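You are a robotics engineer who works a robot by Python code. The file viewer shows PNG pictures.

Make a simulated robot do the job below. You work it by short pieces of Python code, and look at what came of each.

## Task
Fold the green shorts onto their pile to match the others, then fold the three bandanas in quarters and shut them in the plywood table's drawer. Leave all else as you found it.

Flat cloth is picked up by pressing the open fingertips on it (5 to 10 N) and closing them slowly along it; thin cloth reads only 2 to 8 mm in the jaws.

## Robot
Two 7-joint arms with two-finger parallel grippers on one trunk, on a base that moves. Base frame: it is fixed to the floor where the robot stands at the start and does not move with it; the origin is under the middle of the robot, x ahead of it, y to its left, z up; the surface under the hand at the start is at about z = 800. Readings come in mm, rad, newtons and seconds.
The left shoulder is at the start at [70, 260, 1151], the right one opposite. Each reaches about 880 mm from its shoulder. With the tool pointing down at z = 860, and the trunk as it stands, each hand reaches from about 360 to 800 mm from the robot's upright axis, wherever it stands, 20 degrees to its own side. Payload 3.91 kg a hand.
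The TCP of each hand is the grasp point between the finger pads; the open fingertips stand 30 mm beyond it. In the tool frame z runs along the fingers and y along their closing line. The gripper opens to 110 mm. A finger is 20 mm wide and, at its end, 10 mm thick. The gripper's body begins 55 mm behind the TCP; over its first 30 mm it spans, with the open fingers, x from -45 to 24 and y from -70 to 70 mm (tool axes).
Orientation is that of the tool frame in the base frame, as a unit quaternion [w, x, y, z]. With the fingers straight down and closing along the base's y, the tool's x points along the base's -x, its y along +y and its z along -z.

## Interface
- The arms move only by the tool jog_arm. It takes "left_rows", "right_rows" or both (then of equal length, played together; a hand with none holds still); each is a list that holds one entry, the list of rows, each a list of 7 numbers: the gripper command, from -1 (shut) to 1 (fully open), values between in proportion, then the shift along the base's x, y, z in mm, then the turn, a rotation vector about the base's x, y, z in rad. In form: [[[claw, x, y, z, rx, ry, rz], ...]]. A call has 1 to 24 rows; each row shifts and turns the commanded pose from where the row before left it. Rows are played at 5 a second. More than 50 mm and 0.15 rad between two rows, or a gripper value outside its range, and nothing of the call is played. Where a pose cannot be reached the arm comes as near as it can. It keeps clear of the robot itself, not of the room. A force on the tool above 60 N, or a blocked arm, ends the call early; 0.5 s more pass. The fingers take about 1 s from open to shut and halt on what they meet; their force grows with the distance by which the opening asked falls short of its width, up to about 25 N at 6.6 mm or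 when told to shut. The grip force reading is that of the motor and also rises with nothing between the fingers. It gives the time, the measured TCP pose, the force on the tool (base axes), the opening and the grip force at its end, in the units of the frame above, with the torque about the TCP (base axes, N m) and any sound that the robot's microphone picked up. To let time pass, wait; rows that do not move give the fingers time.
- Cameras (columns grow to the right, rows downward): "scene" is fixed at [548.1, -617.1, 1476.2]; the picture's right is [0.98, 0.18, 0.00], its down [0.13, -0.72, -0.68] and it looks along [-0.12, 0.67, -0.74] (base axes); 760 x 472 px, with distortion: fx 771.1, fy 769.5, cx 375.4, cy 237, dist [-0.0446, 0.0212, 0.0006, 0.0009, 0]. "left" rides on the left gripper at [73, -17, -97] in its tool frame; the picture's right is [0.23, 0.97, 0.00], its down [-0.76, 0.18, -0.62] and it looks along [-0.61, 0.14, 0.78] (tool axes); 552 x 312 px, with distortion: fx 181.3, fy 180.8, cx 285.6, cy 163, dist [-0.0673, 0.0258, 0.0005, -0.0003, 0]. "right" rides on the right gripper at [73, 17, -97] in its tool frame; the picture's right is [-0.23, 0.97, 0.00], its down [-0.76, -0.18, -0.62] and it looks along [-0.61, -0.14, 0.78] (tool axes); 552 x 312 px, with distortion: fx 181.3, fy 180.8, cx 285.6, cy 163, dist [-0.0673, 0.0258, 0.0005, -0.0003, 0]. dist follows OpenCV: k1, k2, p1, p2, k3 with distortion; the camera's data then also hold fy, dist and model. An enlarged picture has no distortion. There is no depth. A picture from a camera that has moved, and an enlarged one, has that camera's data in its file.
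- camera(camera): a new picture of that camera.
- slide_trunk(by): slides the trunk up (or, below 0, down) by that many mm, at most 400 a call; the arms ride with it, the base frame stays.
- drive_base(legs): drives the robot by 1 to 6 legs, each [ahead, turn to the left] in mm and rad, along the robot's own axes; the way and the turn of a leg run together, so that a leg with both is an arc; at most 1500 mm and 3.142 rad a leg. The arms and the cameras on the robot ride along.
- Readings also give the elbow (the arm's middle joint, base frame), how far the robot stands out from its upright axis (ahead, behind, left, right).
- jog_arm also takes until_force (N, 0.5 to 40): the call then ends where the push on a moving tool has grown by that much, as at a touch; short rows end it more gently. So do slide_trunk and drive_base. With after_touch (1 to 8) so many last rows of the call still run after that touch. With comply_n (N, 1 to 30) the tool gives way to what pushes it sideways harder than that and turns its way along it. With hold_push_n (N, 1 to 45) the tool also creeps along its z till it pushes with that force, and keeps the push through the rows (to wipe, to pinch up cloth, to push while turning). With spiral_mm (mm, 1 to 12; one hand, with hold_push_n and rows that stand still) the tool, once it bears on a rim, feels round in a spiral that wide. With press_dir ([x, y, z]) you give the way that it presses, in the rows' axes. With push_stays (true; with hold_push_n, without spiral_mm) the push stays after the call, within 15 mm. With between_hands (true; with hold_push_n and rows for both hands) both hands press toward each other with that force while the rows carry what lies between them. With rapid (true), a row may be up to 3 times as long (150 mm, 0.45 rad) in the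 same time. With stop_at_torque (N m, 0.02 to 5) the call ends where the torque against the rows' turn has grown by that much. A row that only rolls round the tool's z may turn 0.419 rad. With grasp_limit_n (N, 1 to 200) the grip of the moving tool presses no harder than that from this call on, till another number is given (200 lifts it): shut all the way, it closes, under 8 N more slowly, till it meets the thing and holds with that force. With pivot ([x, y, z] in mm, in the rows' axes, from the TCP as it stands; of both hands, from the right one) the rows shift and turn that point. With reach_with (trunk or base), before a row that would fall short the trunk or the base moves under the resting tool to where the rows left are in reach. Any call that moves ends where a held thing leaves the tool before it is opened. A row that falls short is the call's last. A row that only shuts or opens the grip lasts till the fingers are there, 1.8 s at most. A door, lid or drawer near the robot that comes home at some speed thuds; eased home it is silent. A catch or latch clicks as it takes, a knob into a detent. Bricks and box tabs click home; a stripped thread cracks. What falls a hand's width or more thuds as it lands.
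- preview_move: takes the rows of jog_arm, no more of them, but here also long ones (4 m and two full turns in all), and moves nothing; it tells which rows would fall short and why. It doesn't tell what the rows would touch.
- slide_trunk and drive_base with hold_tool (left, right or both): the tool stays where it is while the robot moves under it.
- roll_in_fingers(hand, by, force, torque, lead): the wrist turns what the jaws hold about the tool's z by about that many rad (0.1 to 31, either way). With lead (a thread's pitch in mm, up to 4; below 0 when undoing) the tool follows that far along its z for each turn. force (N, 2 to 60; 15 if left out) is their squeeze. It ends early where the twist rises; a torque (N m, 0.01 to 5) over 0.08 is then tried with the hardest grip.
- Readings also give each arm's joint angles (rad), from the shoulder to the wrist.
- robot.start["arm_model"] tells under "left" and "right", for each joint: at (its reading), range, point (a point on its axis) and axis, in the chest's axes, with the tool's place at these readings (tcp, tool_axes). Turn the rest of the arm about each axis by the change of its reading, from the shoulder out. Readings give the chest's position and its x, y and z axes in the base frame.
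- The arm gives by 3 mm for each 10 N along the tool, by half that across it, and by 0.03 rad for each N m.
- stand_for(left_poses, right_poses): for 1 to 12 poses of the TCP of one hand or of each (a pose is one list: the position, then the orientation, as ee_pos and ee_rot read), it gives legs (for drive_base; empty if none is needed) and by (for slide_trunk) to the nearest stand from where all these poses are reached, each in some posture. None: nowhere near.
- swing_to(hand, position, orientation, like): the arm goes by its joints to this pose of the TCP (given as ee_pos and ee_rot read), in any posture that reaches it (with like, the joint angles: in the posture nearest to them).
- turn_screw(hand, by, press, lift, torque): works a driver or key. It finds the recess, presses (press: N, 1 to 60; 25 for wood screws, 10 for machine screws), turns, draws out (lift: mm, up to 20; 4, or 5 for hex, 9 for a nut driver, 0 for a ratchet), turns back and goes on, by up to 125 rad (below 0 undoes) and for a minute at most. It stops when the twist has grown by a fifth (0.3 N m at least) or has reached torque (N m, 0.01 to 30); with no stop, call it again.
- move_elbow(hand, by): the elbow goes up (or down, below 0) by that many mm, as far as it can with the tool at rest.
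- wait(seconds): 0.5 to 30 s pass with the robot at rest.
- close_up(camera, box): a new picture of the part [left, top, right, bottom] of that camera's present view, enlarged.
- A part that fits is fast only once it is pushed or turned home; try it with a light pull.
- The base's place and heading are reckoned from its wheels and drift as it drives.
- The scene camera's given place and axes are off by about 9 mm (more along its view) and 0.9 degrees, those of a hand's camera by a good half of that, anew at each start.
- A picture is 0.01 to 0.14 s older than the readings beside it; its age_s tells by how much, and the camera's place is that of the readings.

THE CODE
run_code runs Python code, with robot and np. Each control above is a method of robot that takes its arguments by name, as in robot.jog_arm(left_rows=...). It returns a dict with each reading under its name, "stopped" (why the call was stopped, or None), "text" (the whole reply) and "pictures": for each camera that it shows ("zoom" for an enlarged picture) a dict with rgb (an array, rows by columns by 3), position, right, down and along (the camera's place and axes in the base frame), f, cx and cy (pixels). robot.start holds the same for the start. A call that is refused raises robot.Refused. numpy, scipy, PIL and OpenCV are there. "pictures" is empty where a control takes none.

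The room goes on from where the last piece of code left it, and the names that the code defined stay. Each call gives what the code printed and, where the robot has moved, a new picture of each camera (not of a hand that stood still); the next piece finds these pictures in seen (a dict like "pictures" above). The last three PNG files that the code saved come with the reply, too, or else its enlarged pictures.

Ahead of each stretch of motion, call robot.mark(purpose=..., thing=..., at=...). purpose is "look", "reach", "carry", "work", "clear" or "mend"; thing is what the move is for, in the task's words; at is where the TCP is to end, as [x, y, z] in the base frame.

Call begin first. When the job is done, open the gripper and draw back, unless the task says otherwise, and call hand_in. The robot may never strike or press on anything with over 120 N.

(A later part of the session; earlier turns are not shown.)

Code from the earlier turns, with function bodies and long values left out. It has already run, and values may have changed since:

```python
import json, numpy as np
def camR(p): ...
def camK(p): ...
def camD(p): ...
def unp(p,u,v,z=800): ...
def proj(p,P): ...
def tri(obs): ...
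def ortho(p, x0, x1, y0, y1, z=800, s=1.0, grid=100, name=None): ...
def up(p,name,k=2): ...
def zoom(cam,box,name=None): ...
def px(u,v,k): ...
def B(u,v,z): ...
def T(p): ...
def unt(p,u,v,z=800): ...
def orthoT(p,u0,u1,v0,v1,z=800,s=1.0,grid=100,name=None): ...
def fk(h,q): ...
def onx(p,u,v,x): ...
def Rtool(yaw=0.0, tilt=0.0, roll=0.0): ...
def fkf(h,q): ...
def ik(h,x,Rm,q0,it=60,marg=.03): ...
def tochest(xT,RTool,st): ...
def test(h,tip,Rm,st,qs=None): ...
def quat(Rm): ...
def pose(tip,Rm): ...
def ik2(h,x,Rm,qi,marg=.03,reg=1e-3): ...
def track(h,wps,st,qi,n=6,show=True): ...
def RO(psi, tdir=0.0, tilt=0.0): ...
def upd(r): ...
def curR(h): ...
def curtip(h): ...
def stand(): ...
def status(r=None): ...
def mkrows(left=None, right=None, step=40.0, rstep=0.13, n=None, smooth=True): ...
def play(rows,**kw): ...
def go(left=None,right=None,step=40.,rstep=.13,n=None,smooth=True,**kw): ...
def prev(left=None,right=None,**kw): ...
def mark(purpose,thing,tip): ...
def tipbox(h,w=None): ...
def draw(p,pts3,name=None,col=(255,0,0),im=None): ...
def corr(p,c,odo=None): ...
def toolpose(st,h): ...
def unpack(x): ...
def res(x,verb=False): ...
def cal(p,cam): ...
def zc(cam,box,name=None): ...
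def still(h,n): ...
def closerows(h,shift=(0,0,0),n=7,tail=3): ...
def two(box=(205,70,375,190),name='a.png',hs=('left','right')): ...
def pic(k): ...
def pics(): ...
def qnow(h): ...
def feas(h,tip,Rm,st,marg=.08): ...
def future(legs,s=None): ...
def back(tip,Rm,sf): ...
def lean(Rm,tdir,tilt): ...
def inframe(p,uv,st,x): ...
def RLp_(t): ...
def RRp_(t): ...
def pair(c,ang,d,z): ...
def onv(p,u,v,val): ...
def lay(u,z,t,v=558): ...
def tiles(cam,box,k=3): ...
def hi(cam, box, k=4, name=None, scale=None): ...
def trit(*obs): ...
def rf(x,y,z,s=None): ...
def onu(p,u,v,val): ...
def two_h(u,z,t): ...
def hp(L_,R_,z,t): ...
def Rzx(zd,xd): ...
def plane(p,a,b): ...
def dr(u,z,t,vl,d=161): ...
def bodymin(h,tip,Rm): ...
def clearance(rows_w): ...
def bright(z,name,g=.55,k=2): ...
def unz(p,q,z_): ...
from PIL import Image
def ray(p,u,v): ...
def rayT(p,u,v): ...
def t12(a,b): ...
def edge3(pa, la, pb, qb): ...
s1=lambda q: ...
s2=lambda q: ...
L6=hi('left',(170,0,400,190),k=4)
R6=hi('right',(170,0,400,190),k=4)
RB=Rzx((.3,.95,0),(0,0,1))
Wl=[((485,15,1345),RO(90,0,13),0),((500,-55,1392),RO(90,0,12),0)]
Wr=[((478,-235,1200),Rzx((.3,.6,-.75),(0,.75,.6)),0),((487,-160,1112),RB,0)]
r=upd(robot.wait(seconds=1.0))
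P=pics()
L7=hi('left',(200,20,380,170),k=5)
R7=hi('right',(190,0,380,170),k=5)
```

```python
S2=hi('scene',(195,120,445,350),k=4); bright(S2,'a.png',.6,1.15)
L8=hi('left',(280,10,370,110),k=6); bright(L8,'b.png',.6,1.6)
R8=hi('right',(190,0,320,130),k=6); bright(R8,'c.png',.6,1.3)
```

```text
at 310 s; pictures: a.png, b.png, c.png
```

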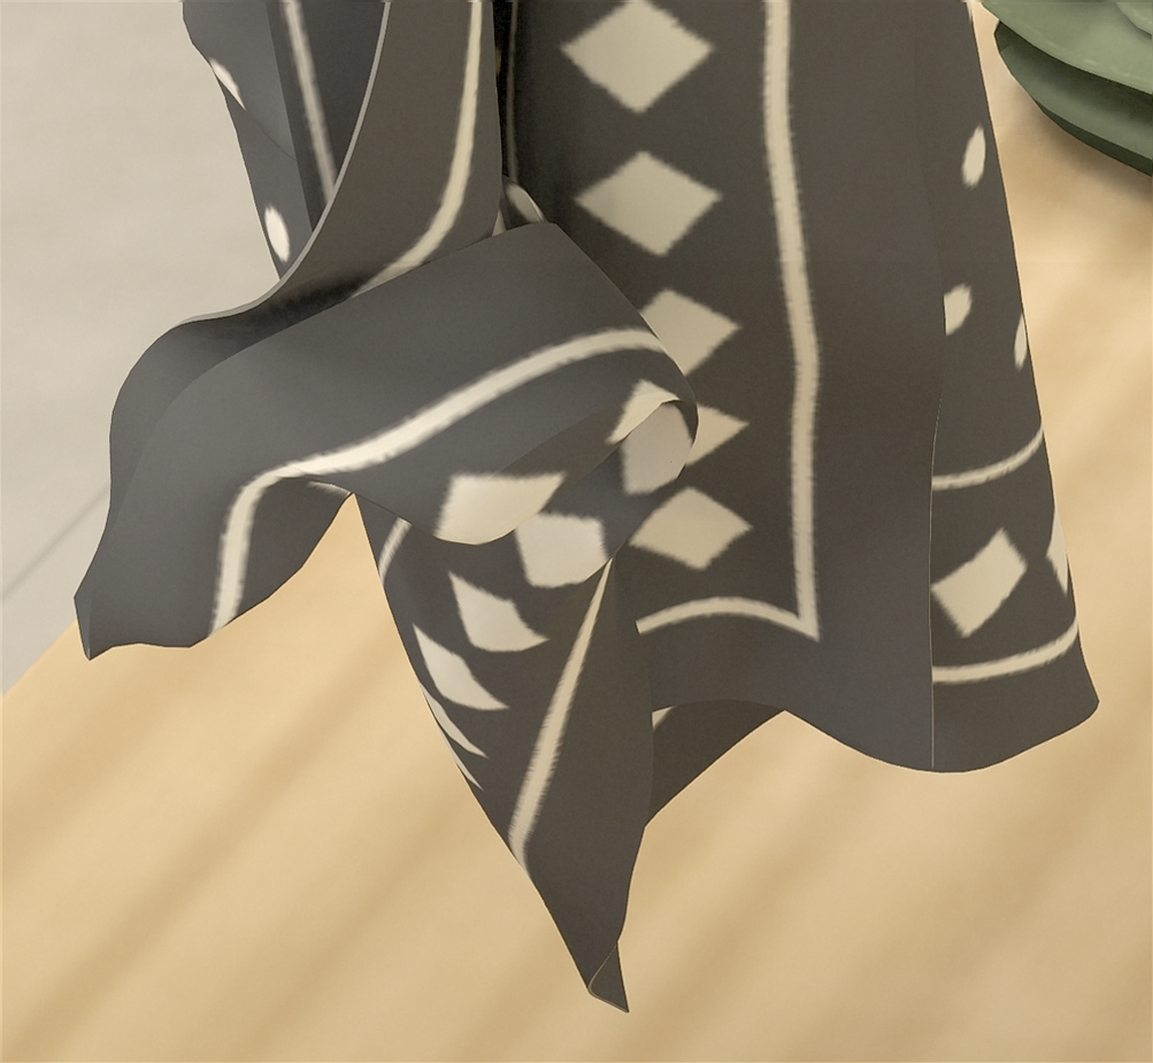

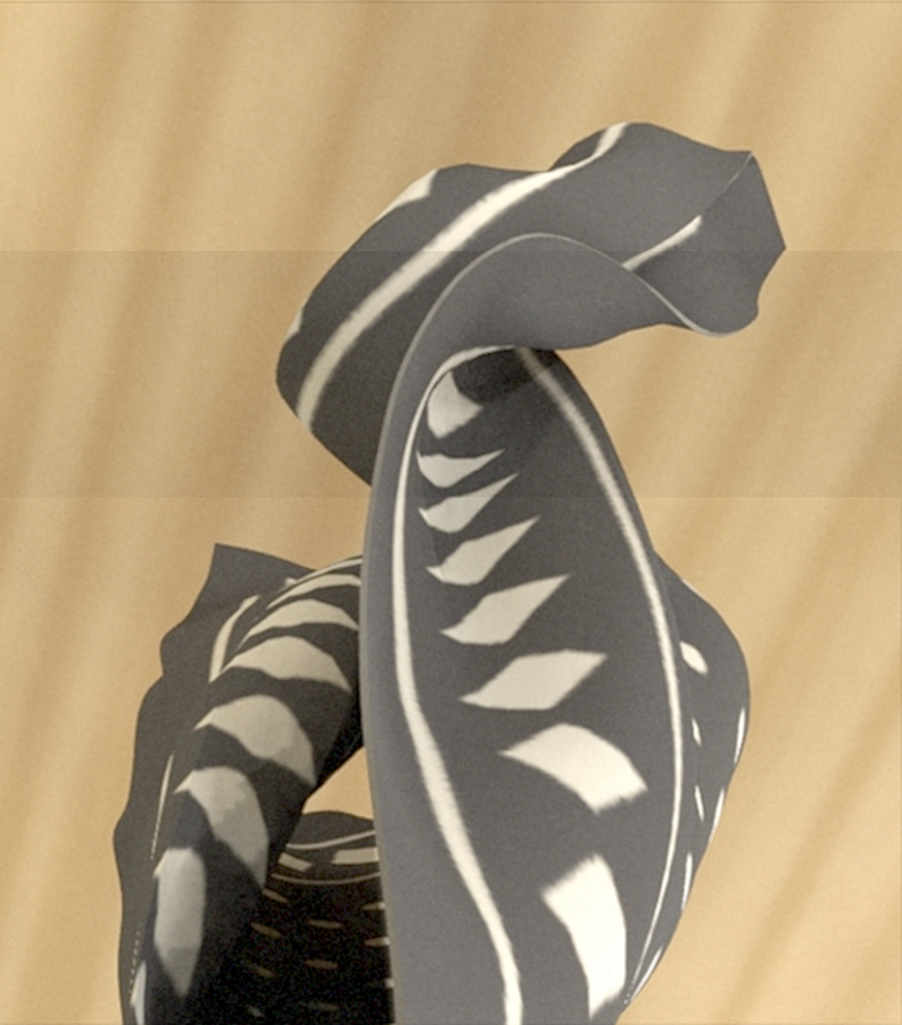

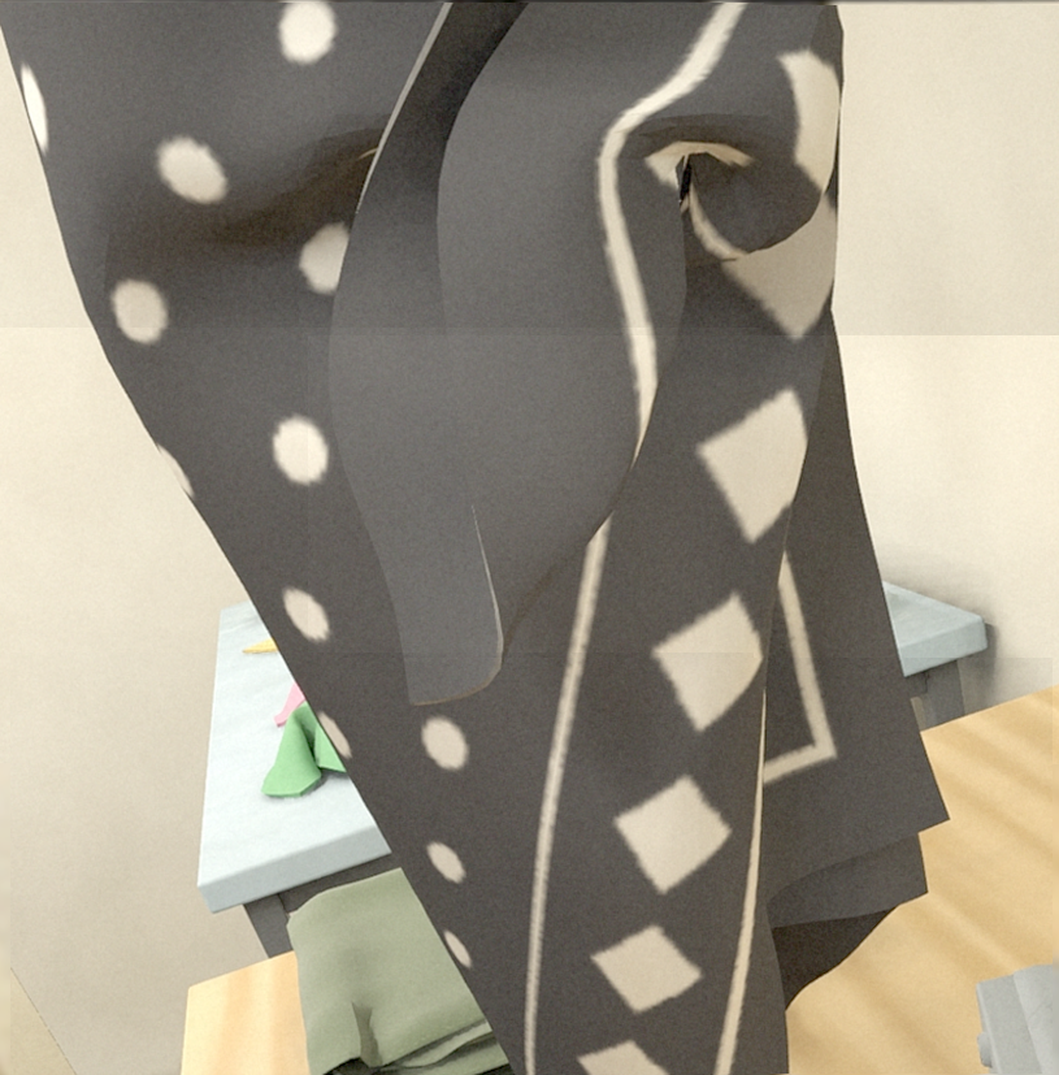

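```python
s_=lambda q:(S2,q[0]/1.15,q[1]/1.15); l_=lambda q:(L8,q[0]/1.6,q[1]/1.6); r_=lambda q:(R8,q[0]/1.3,q[1]/1.3)
print('tip',trit(s_((75,597)),l_((785,248)),r_((413,705))),trit(l_((785,248)),r_((413,705))))
print('turn',trit(s_((91,658)),l_((751,152)),r_((497,680))),trit(l_((751,152)),r_((497,680))))
print('C',trit(s_((934,769)),l_((215,544)),r_((948,820))),trit(l_((215,544)),r_((948,820))))
print('Cline',trit(s_((819,638)),r_((833,757))))
print('Bline bend',trit(s_((250,485)),l_((590,157)),r_((607,150))))
print('Bline bend2',trit(s_((250,485)),l_((590,157))))
print('Aedge',trit(s_((112,420)),l_((735,335)),r_((330,360))),trit(l_((735,335)),r_((330,360))))
print('Aedge2',trit(s_((275,290)),l_((540,235))))
print('Bedge top',trit(s_((555,225)),l_((312,430))))
```

```text
tip (array([ 449.6, -153.3, 1086.5]), array([2.7, 1.1, 1.9])) (array([ 448.6, -153. , 1088.1]), array([0., 0.]))
turn (array([ 461. , -164. , 1088.7]), array([2.2, 0.6, 2.4])) (array([ 460. , -164.4, 1089.9]), array([1.2, 1.2]))
C (array([ 547.5,  -68.8, 1017.1]), array([3.2, 1.8, 2.3])) (array([ 545.5,  -70. , 1019.4]), array([0.2, 0.2]))
Cline (array([ 526.4,  -67.6, 1036.8]), array([2.4, 2.4]))
Bline bend (array([ 490. , -154.9, 1132.6]), array([2. , 0.5, 1.7]))
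Bline bend2 (array([ 489.9, -154.5, 1129.6]), array([0.5, 0.5]))
Aedge (array([ 455.1, -141.1, 1119.8]), array([5.2, 3.2, 3.8])) (array([ 454.5, -137.8, 1123.3]), array([0.4, 0.4]))
Aedge2 (array([ 492.3, -143.2, 1157.6]), array([1.6, 1.6]))
Bedge top (array([ 517.2, -110.6, 1155.7]), array([4.3, 4.3]))
at 310 s; pictures: none, as the robot has not moved
```

```python
RB2=Rzx((.42,.9,0),(0,0,1))
Wl=[((478,-60,1392),RO(142,30,10),0),((455,-65,1392),RO(195,50,8),0)]
Wr=[((480,-235,1085),RB,34),((508,-215,1104),RB2,30)]
prev(left=Wl,right=Wr)
mark('mend','black bandana corner',(560,-90,1105))
r=go(left=Wl,right=Wr,step=26,rstep=.11); status(r)
r=upd(robot.wait(seconds=1.0))
S3=hi('scene',(330,150,600,400),k=4); bright(S3,'a.png',.6,1.0)
L9=hi('left',(270,0,380,120),k=6); bright(L9,'b.png',.6,1.3)
R9=hi('right',(215,0,345,130),k=6); bright(R9,'c.png',.6,1.3)
```

```text
15 rows: every row is in reach
left tip [ 455.4  -65.  1391.7] dir [ 0.09  0.11 -0.99] cam side [0.96 0.25 0.12] w 1.9 gf 25.2 F [ 0.7 -0.4  0. ] q [ 2.55  0.1  -1.96  1.8  -1.22  0.8   0.32]
right tip [ 508.1 -215.3 1104.5] dir [0.42 0.91 0.01] cam side [ 0.   -0.01  1.  ] w 31.3 gf 0.0 F [-0.8 -1.8 -1.8] q [ 0.96  0.84 -1.82  1.91  0.47  0.18 -2.18]
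stand [ 8.1000e+00 -1.3720e+02 -8.0000e-01  1.3992e+03] t 313.4
  > left joints allow a turn about the tool's z of: [3.491, -2.618]
  > right joints allow a turn about the tool's z of: [5.236, -0.873]
at 316 s; pictures: scene, right, left, a.png, b.png, c.png
```

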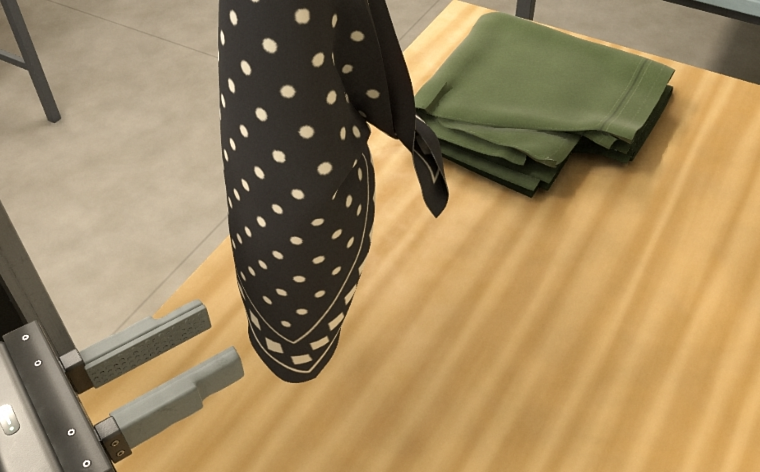

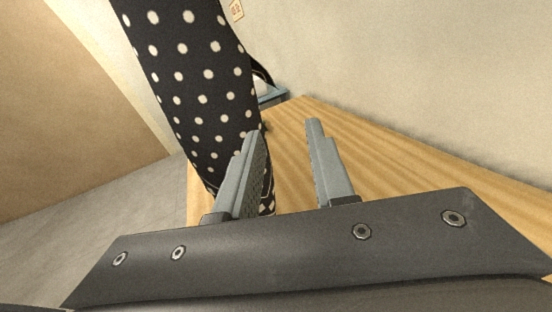

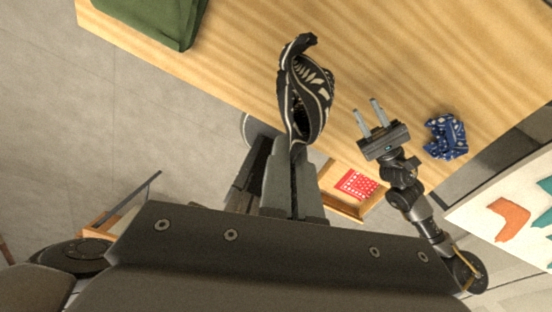

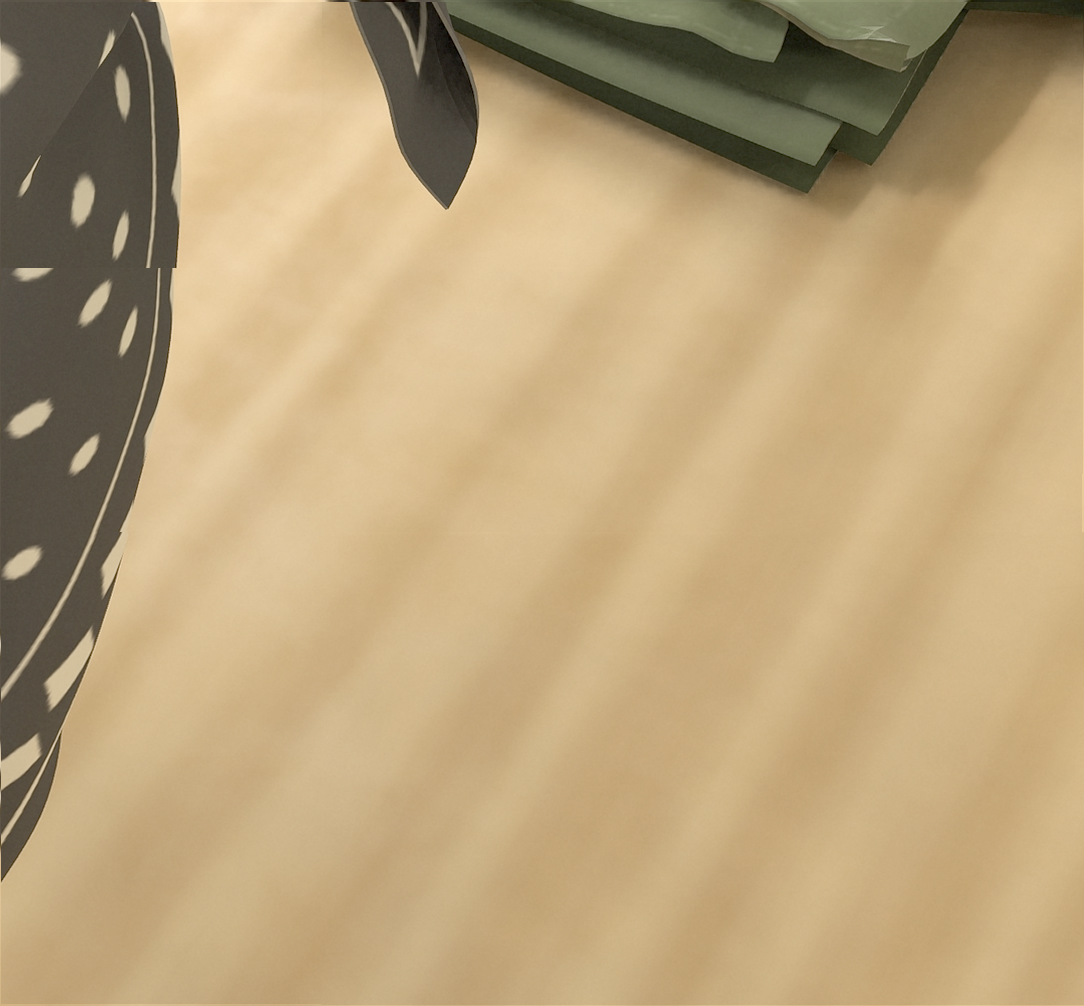

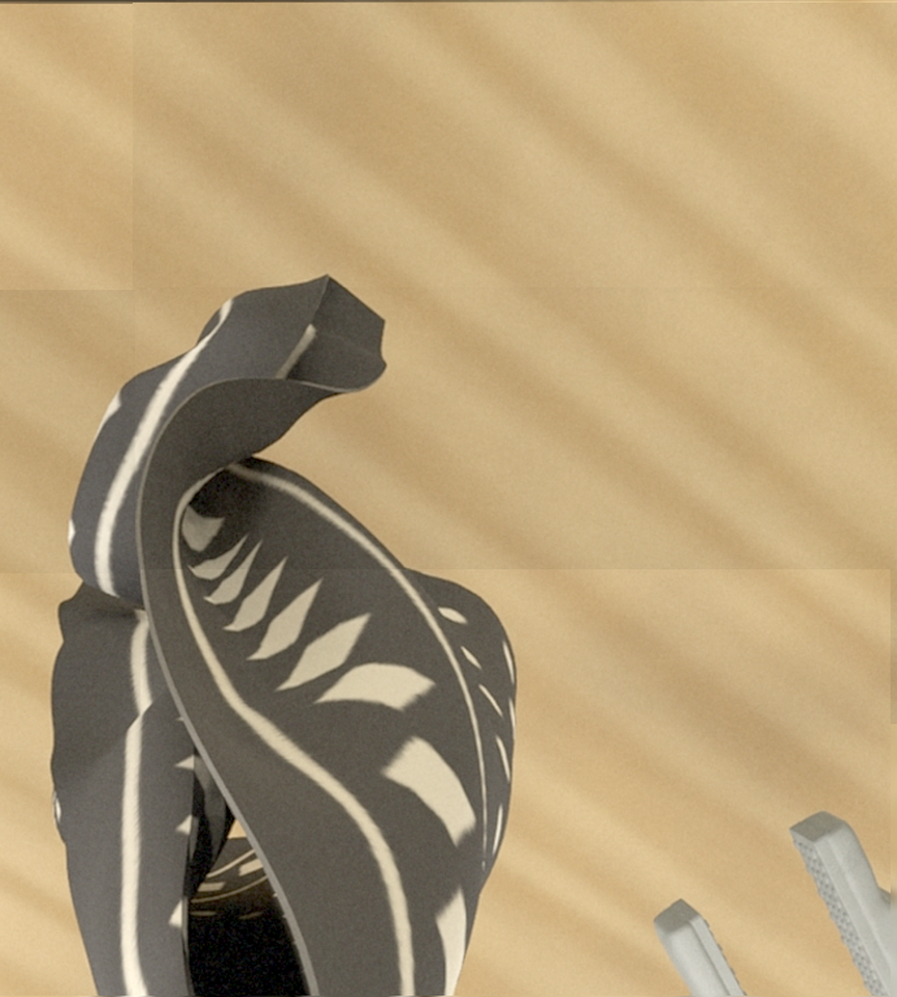

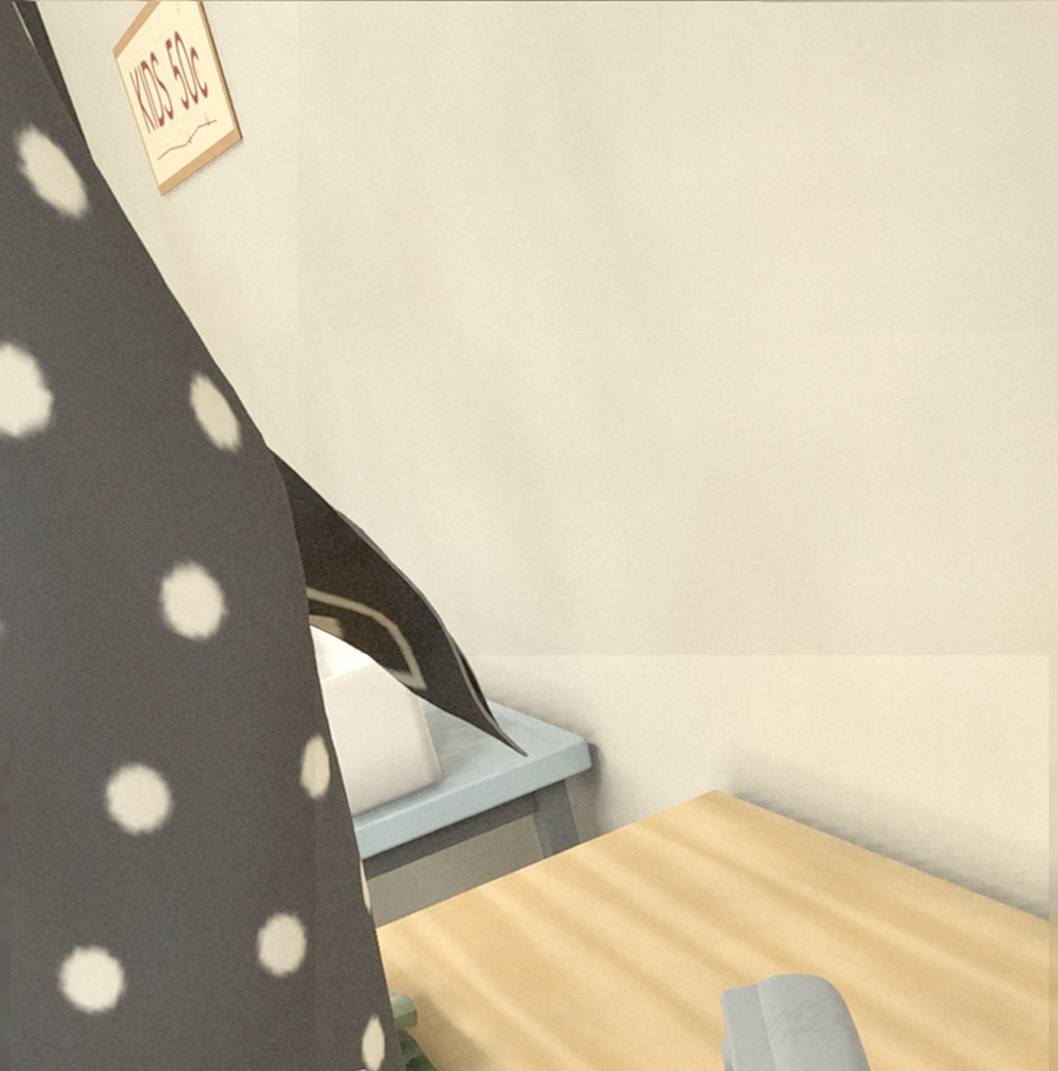

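```python
r=upd(robot.wait(seconds=2.0))
S3=zc('scene',(370,90,490,230)); bright(S3,'a.png',.55,1.5)
L9=zc('left',(270,20,335,85)); bright(L9,'b.png',.55,2)
R9=zc('right',(235,45,300,110)); bright(R9,'c.png',.5,2)
print(S3['rgb'].shape,L9['rgb'].shape,R9['rgb'].shape)
```

```text
(473, 760, 3) (315, 552, 3) (315, 552, 3)
at 318 s; pictures: scene, a.png, b.png, c.png
```

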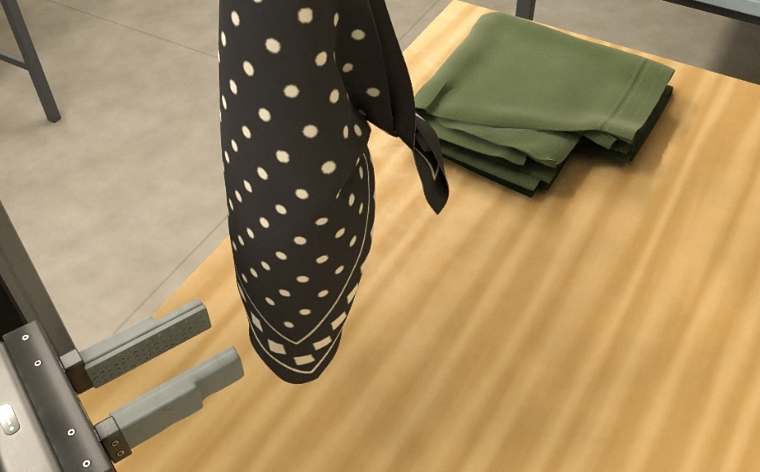

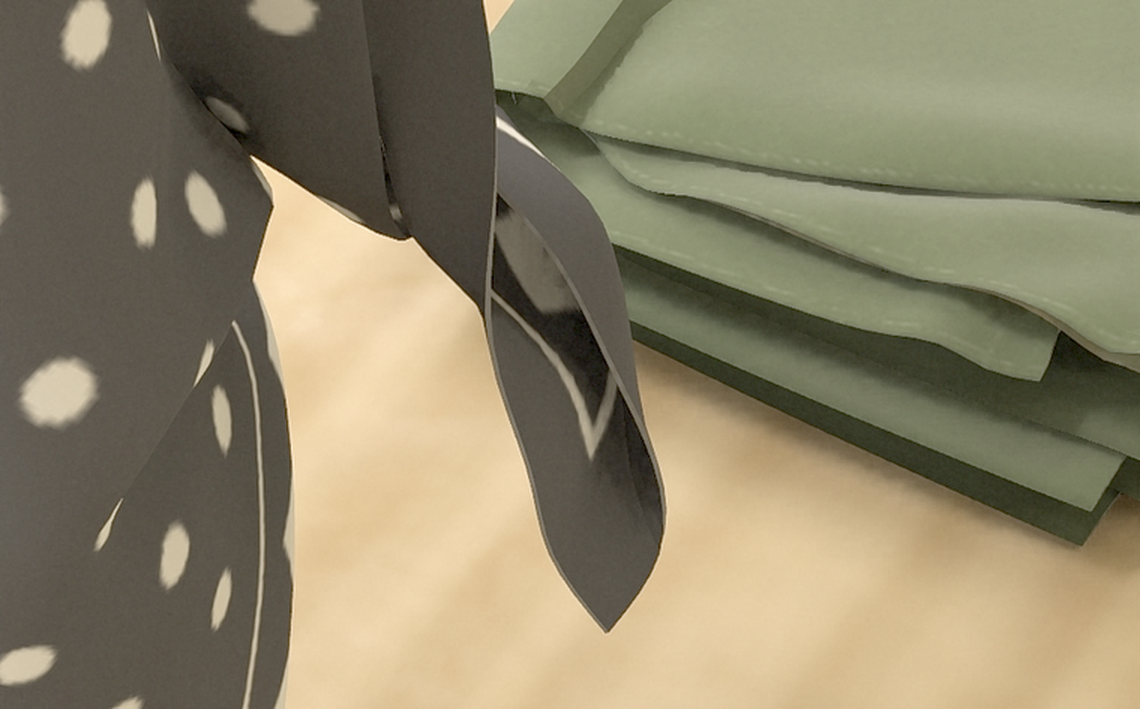

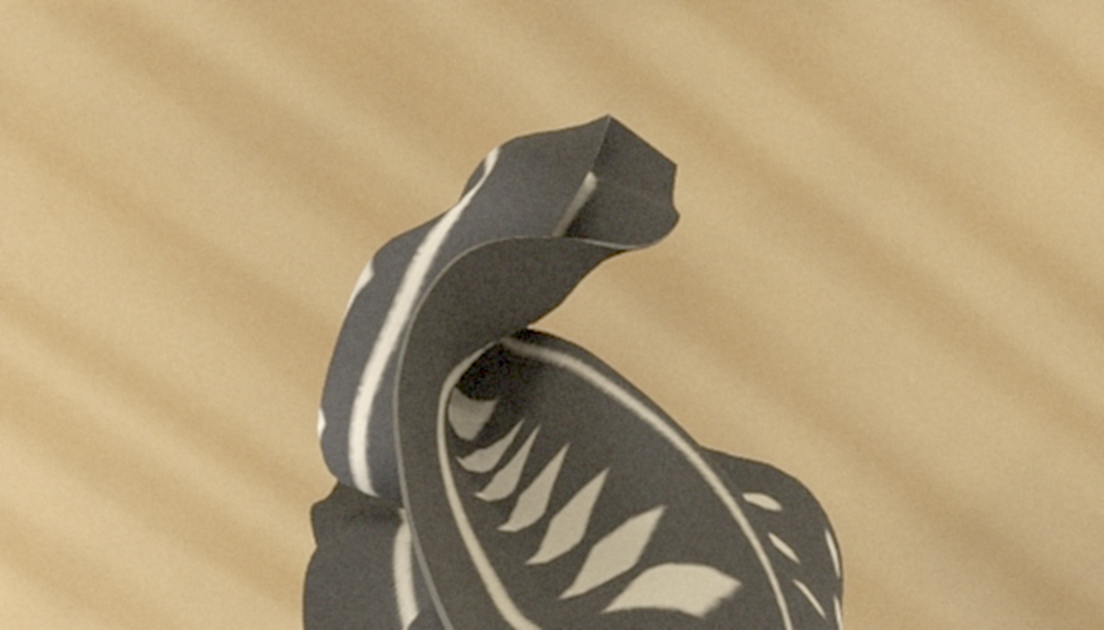

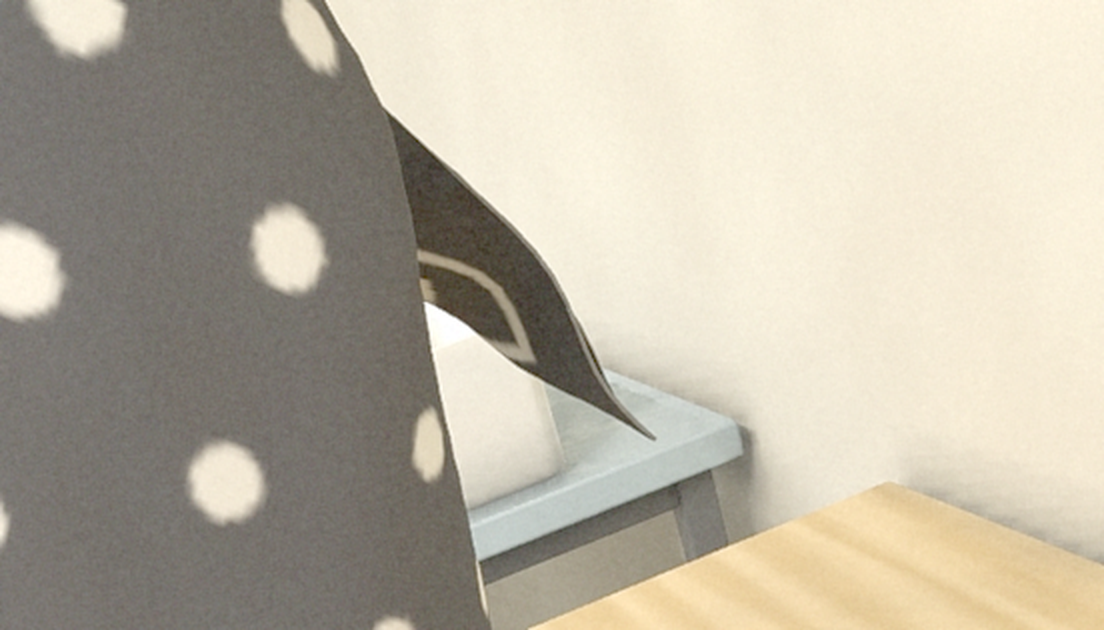

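```python
s_=lambda q:(S3,q[0]/1.5,q[1]/1.5); l_=lambda q:(L9,q[0]/2,q[1]/2); r_=lambda q:(R9,q[0]/2,q[1]/2)
print('tip',trit(s_((608,632)),l_((677,165)),r_((655,439))),trit(l_((677,165)),r_((655,439))))
print('linecorner',trit(s_((592,458)),l_((595,174)),r_((536,362))),trit(l_((595,174)),r_((536,362))))
print('turn',trit(s_((666,520)),l_((608,116))))
def match(pa,qa,pb,poly):
    # point of view a on the polyline of view b
    o,d=rayT(pa,*qa); res=[]
    for a,b in zip(poly[:-1],poly[1:]):
        ob,d1=rayT(pb,*a); _,d2=rayT(pb,*b); n=np.cross(d1,d2); t=((ob-o)@n)/(d@n); X=o+d*t
        w=X-ob; w/=np.linalg.norm(w)
        if np.cross(d1,w)@n>=0 and np.cross(w,d2)@n>=0: res.append(X.round(1))
    return res
polyR=[(q[0]/2,q[1]/2) for q in[(655,439),(612,395),(572,315),(540,258),(480,197),(387,107)]]
for q in[(679,215),(640,247),(580,239),(520,237),(470,252)]: print('Aedge',q,match(L9,(q[0]/2,q[1]/2),R9,polyR))
polyS=[(q[0]/1.5,q[1]/1.5) for q in[(608,632),(550,555),(522,450),(487,330),(497,190),(494,50)]]
for q in[(679,215),(640,247),(580,239),(520,237),(470,252)]: print('AedgeS',q,match(L9,(q[0]/2,q[1]/2),S3,polyS))
polyS2=[(q[0]/1.5,q[1]/1.5) for q in[(608,632),(660,555),(665,490),(640,425),(600,355),(555,260),(500,195)]]
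for q in[(608,116),(597,150),(575,195),(555,230)]: print('Bedge',q,match(L9,(q[0]/2,q[1]/2),S3,polyS2))
```

```text
tip (array([ 568.3,  -52.9, 1090.3]), array([3.1, 2.4, 1.3])) (array([ 566.4,  -54.3, 1091.4]), array([0.2, 0.2]))
linecorner (array([ 556.9,  -38. , 1105. ]), array([3.3, 2.3, 1.5])) (array([ 555. ,  -39.7, 1105.7]), array([0.2, 0.2]))
turn (array([ 568.3,  -35.5, 1095.9]), array([2.8, 2.8]))
Aedge (679, 215) [array([ 556.2,  -58.3, 1118.4])]
Aedge (640, 247) [array([ 546.1,  -53.6, 1138.5])]
Aedge (580, 239) []
Aedge (520, 237) []
Aedge (470, 252) []
AedgeS (679, 215) [array([ 554.1,  -57.4, 1137.4]), array([ 552.8,  -56.9, 1149.6])]
AedgeS (640, 247) []
AedgeS (580, 239) []
AedgeS (520, 237) []
AedgeS (470, 252) []
Bedge (608, 116) [array([ 567.7,  -36.7, 1081.4]), array([ 562.9,  -37. , 1119.9])]
Bedge (597, 150) [array([ 555.8,  -38. , 1133.3])]
Bedge (575, 195) [array([ 546.8,  -38.1, 1143.8])]
Bedge (555, 230) []
at 318 s; pictures: none, as the robot has not moved
```

```python
dO=np.array([-.26,.965,-.03]); dO/=np.linalg.norm(dO)
RC=Rzx(dO,(-.36,-.07,.92)); print(RC.round(2))
E0=np.array([559.5,-55.5,1108])
W=[((560,-150,1107),Rzx((.05,1,0),(-.2,0,1)),28),(E0-dO*20,RC,26)]
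prev(right=W)
q,w=track('right',[(a,b) for a,b,c in W]+[(E0+dO*20,RC)],stand(),qnow('right'))
```

```text
[[-0.36  0.89 -0.26]
 [-0.07  0.25  0.97]
 [ 0.93  0.37 -0.03]]
7 rows: every row is in reach
right [ 560 -150 1107] err 0 worst 0 [ 1.13  0.56 -1.84  1.44  0.31  0.66 -2.15] elbow [ 371. -436. -149.]
right [ 565.  -75. 1109.] err 0 worst 0 [ 1.2   0.26 -1.88  1.04  0.28  1.03 -2.22] elbow [ 414. -329. -145.]
right [ 554.  -36. 1107.] err 0 worst 0 [ 1.19  0.2  -1.88  1.04  0.27  0.96 -2.23] elbow [ 416. -306. -148.]
at 318 s; pictures: scene
```

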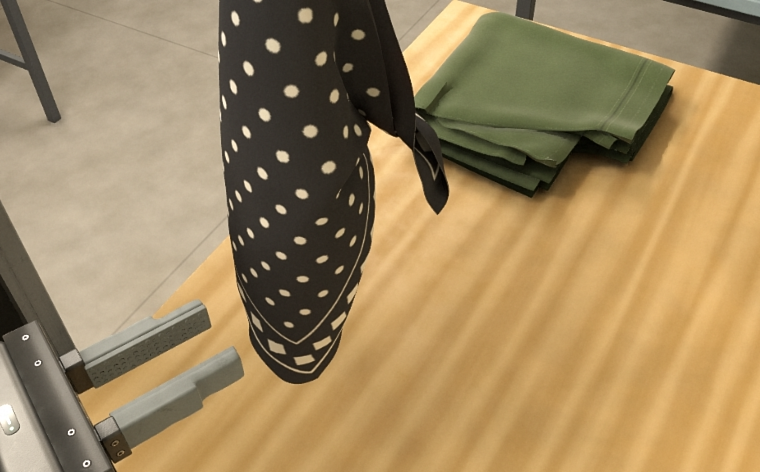

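```python
r=go(right=W,step=26); status(r)
R10=hi('right',(220,50,350,190),k=6); bright(R10,'a.png',.55,1.2)
S4=zc('scene',(370,110,510,270)); bright(S4,'b.png',.55,1.5)
L10=zc('left',(270,20,335,85)); bright(L10,'c.png',.55,2)
```

```text
left tip [ 456.1  -64.2 1391.4] dir [ 0.09  0.11 -0.99] cam side [0.96 0.25 0.11] w 1.9 gf 25.0 F [-0.1 -0.3  0. ] q [ 2.55  0.1  -1.96  1.8  -1.22  0.81  0.32]
right tip [ 565.2  -74.1 1108.6] dir [-0.26  0.97 -0.03] cam side [-0.36 -0.07  0.93] w 25.2 gf 0.0 F [-1.7 -1.  -1.7] q [ 1.2   0.27 -1.87  1.07  0.25  1.01 -2.25]
stand [ 8.1000e+00 -1.3720e+02 -8.0000e-01  1.3992e+03] t 320.8
  > right joints allow a turn about the tool's z of: [6.283, -1.745]
at 322 s; pictures: scene, right, a.png, b.png, c.png
```

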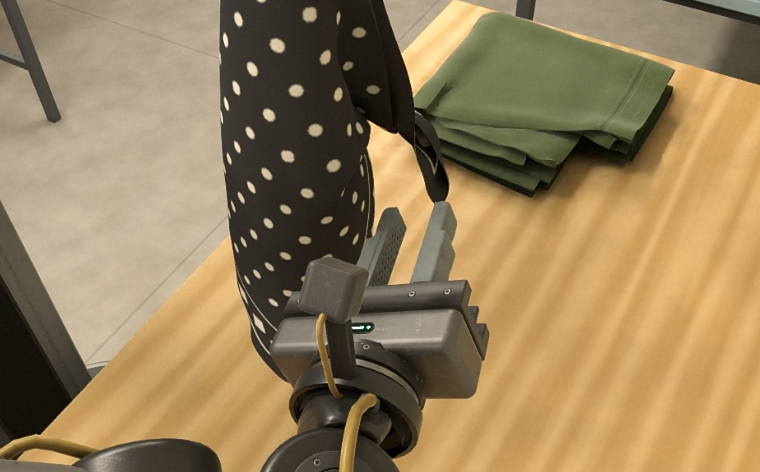

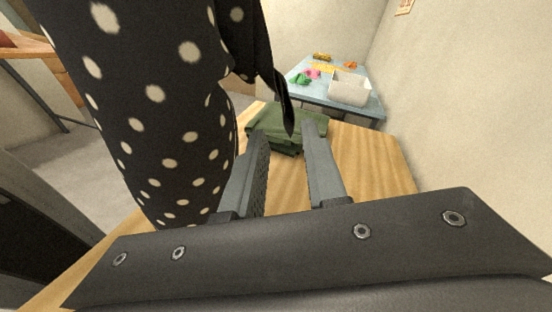

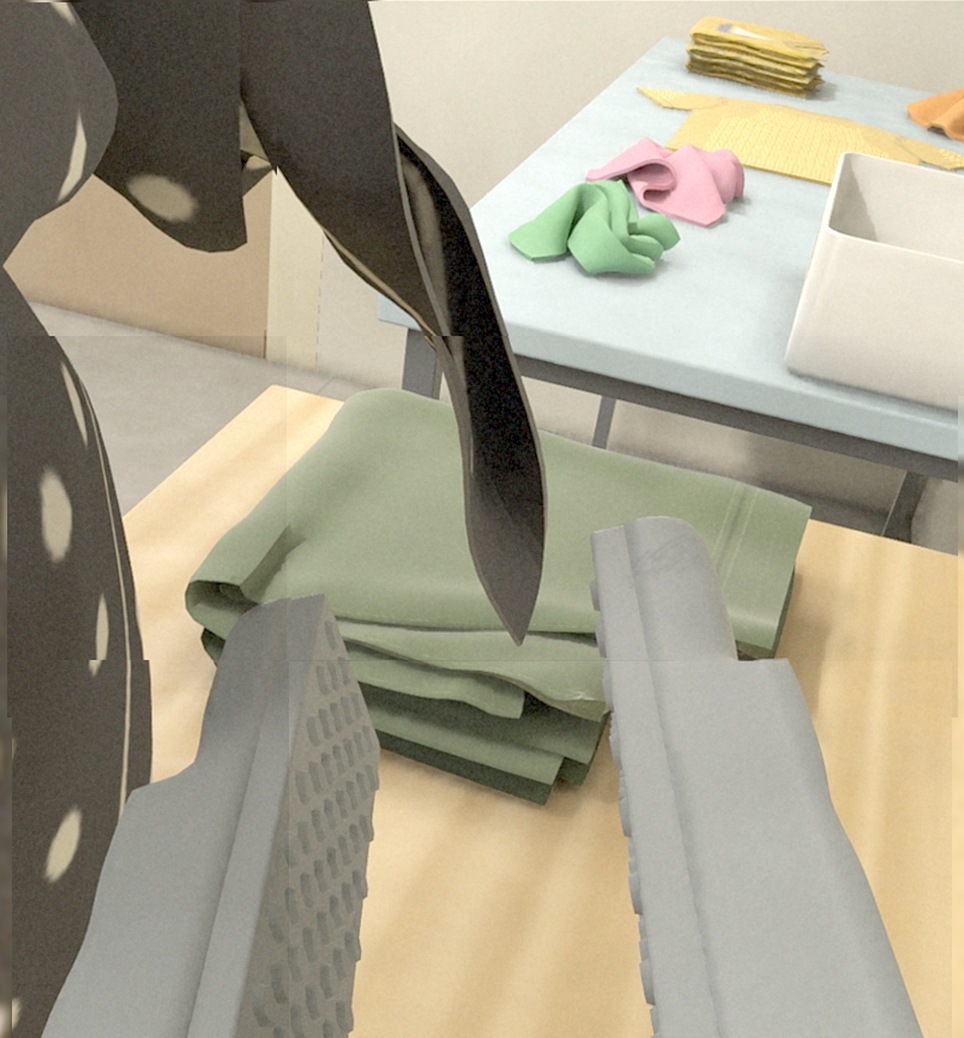

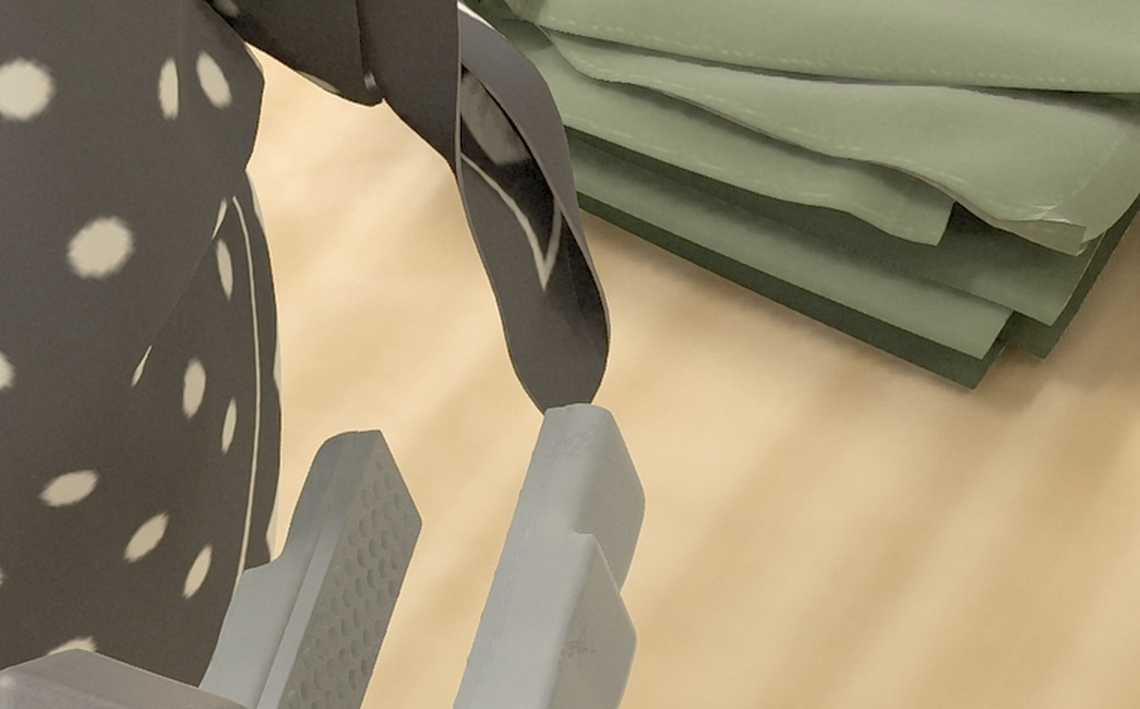

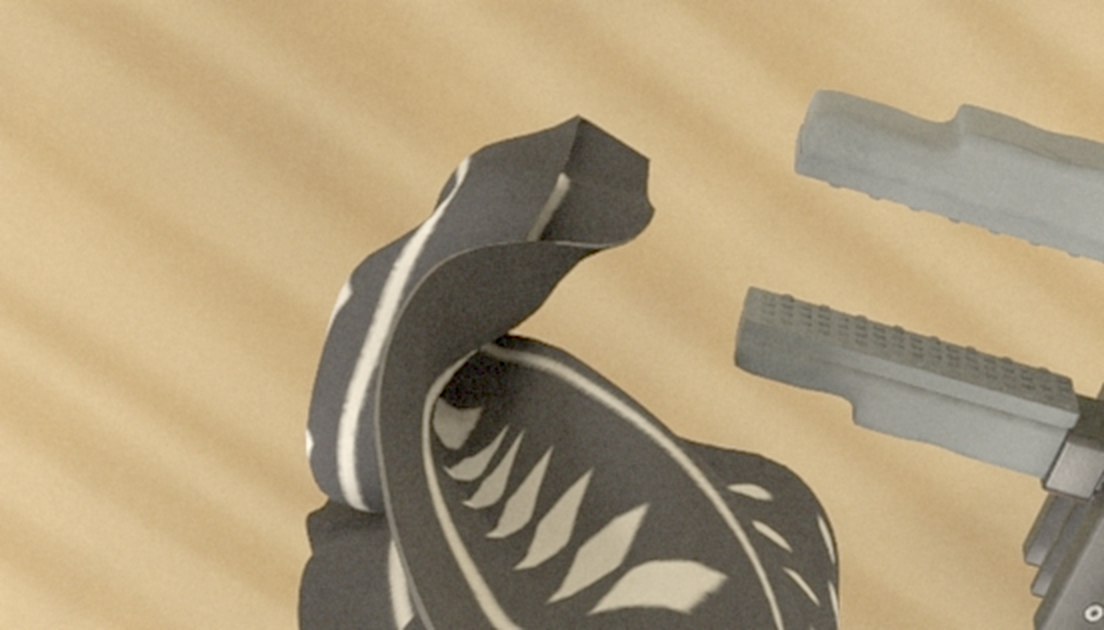

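```python
X,e=trit((L10,650/2,158/2),(R10,519/1.2,646/1.2)); print(X,e, (X-curtip('right'))@curR('right'))
tp=X+RC[:,0]*16+dO*23-RC[:,1]*0.5; print(tp)
r=go(right=[(tp,RC,26)],step=14)
R11=hi('right',(230,70,340,200),k=6); bright(R11,'a.png',.55,1.1)
r=play({'right':closerows('right',(0,0,0),n=3,tail=3)}); status(r)
R12=hi('right',(230,70,340,200),k=6); bright(R12,'b.png',.55,1.1)
L11=zc('left',(270,20,335,85)); bright(L11,'c.png',.55,2)
```

```text
[ 564.7  -48.2 1094. ] [0.2 0.2] [-15.08559908   0.71904499  25.64394943]
[ 552.44964661  -27.23485873 1107.98719748]
left tip [ 455.9  -65.  1391.5] dir [ 0.09  0.11 -0.99] cam side [0.96 0.25 0.12] w 1.9 gf 24.9 F [-0.  -0.5 -0.2] q [ 2.55  0.1  -1.96  1.8  -1.22  0.81  0.32]
right tip [ 552.1  -27.8 1108.2] dir [-0.26  0.96 -0.03] cam side [-0.37 -0.07  0.93] w 2.1 gf 25.2 F [-1.6 -1.1 -1.6] q [ 1.19  0.19 -1.87  1.06  0.24  0.94 -2.25]
stand [ 8.1000e+00 -1.3720e+02 -8.0000e-01  1.3992e+03] t 325.4
  > right joints allow a turn about the tool's z of: [6.283, -1.745]
at 325 s; pictures: scene, right, a.png, b.png, c.png
```

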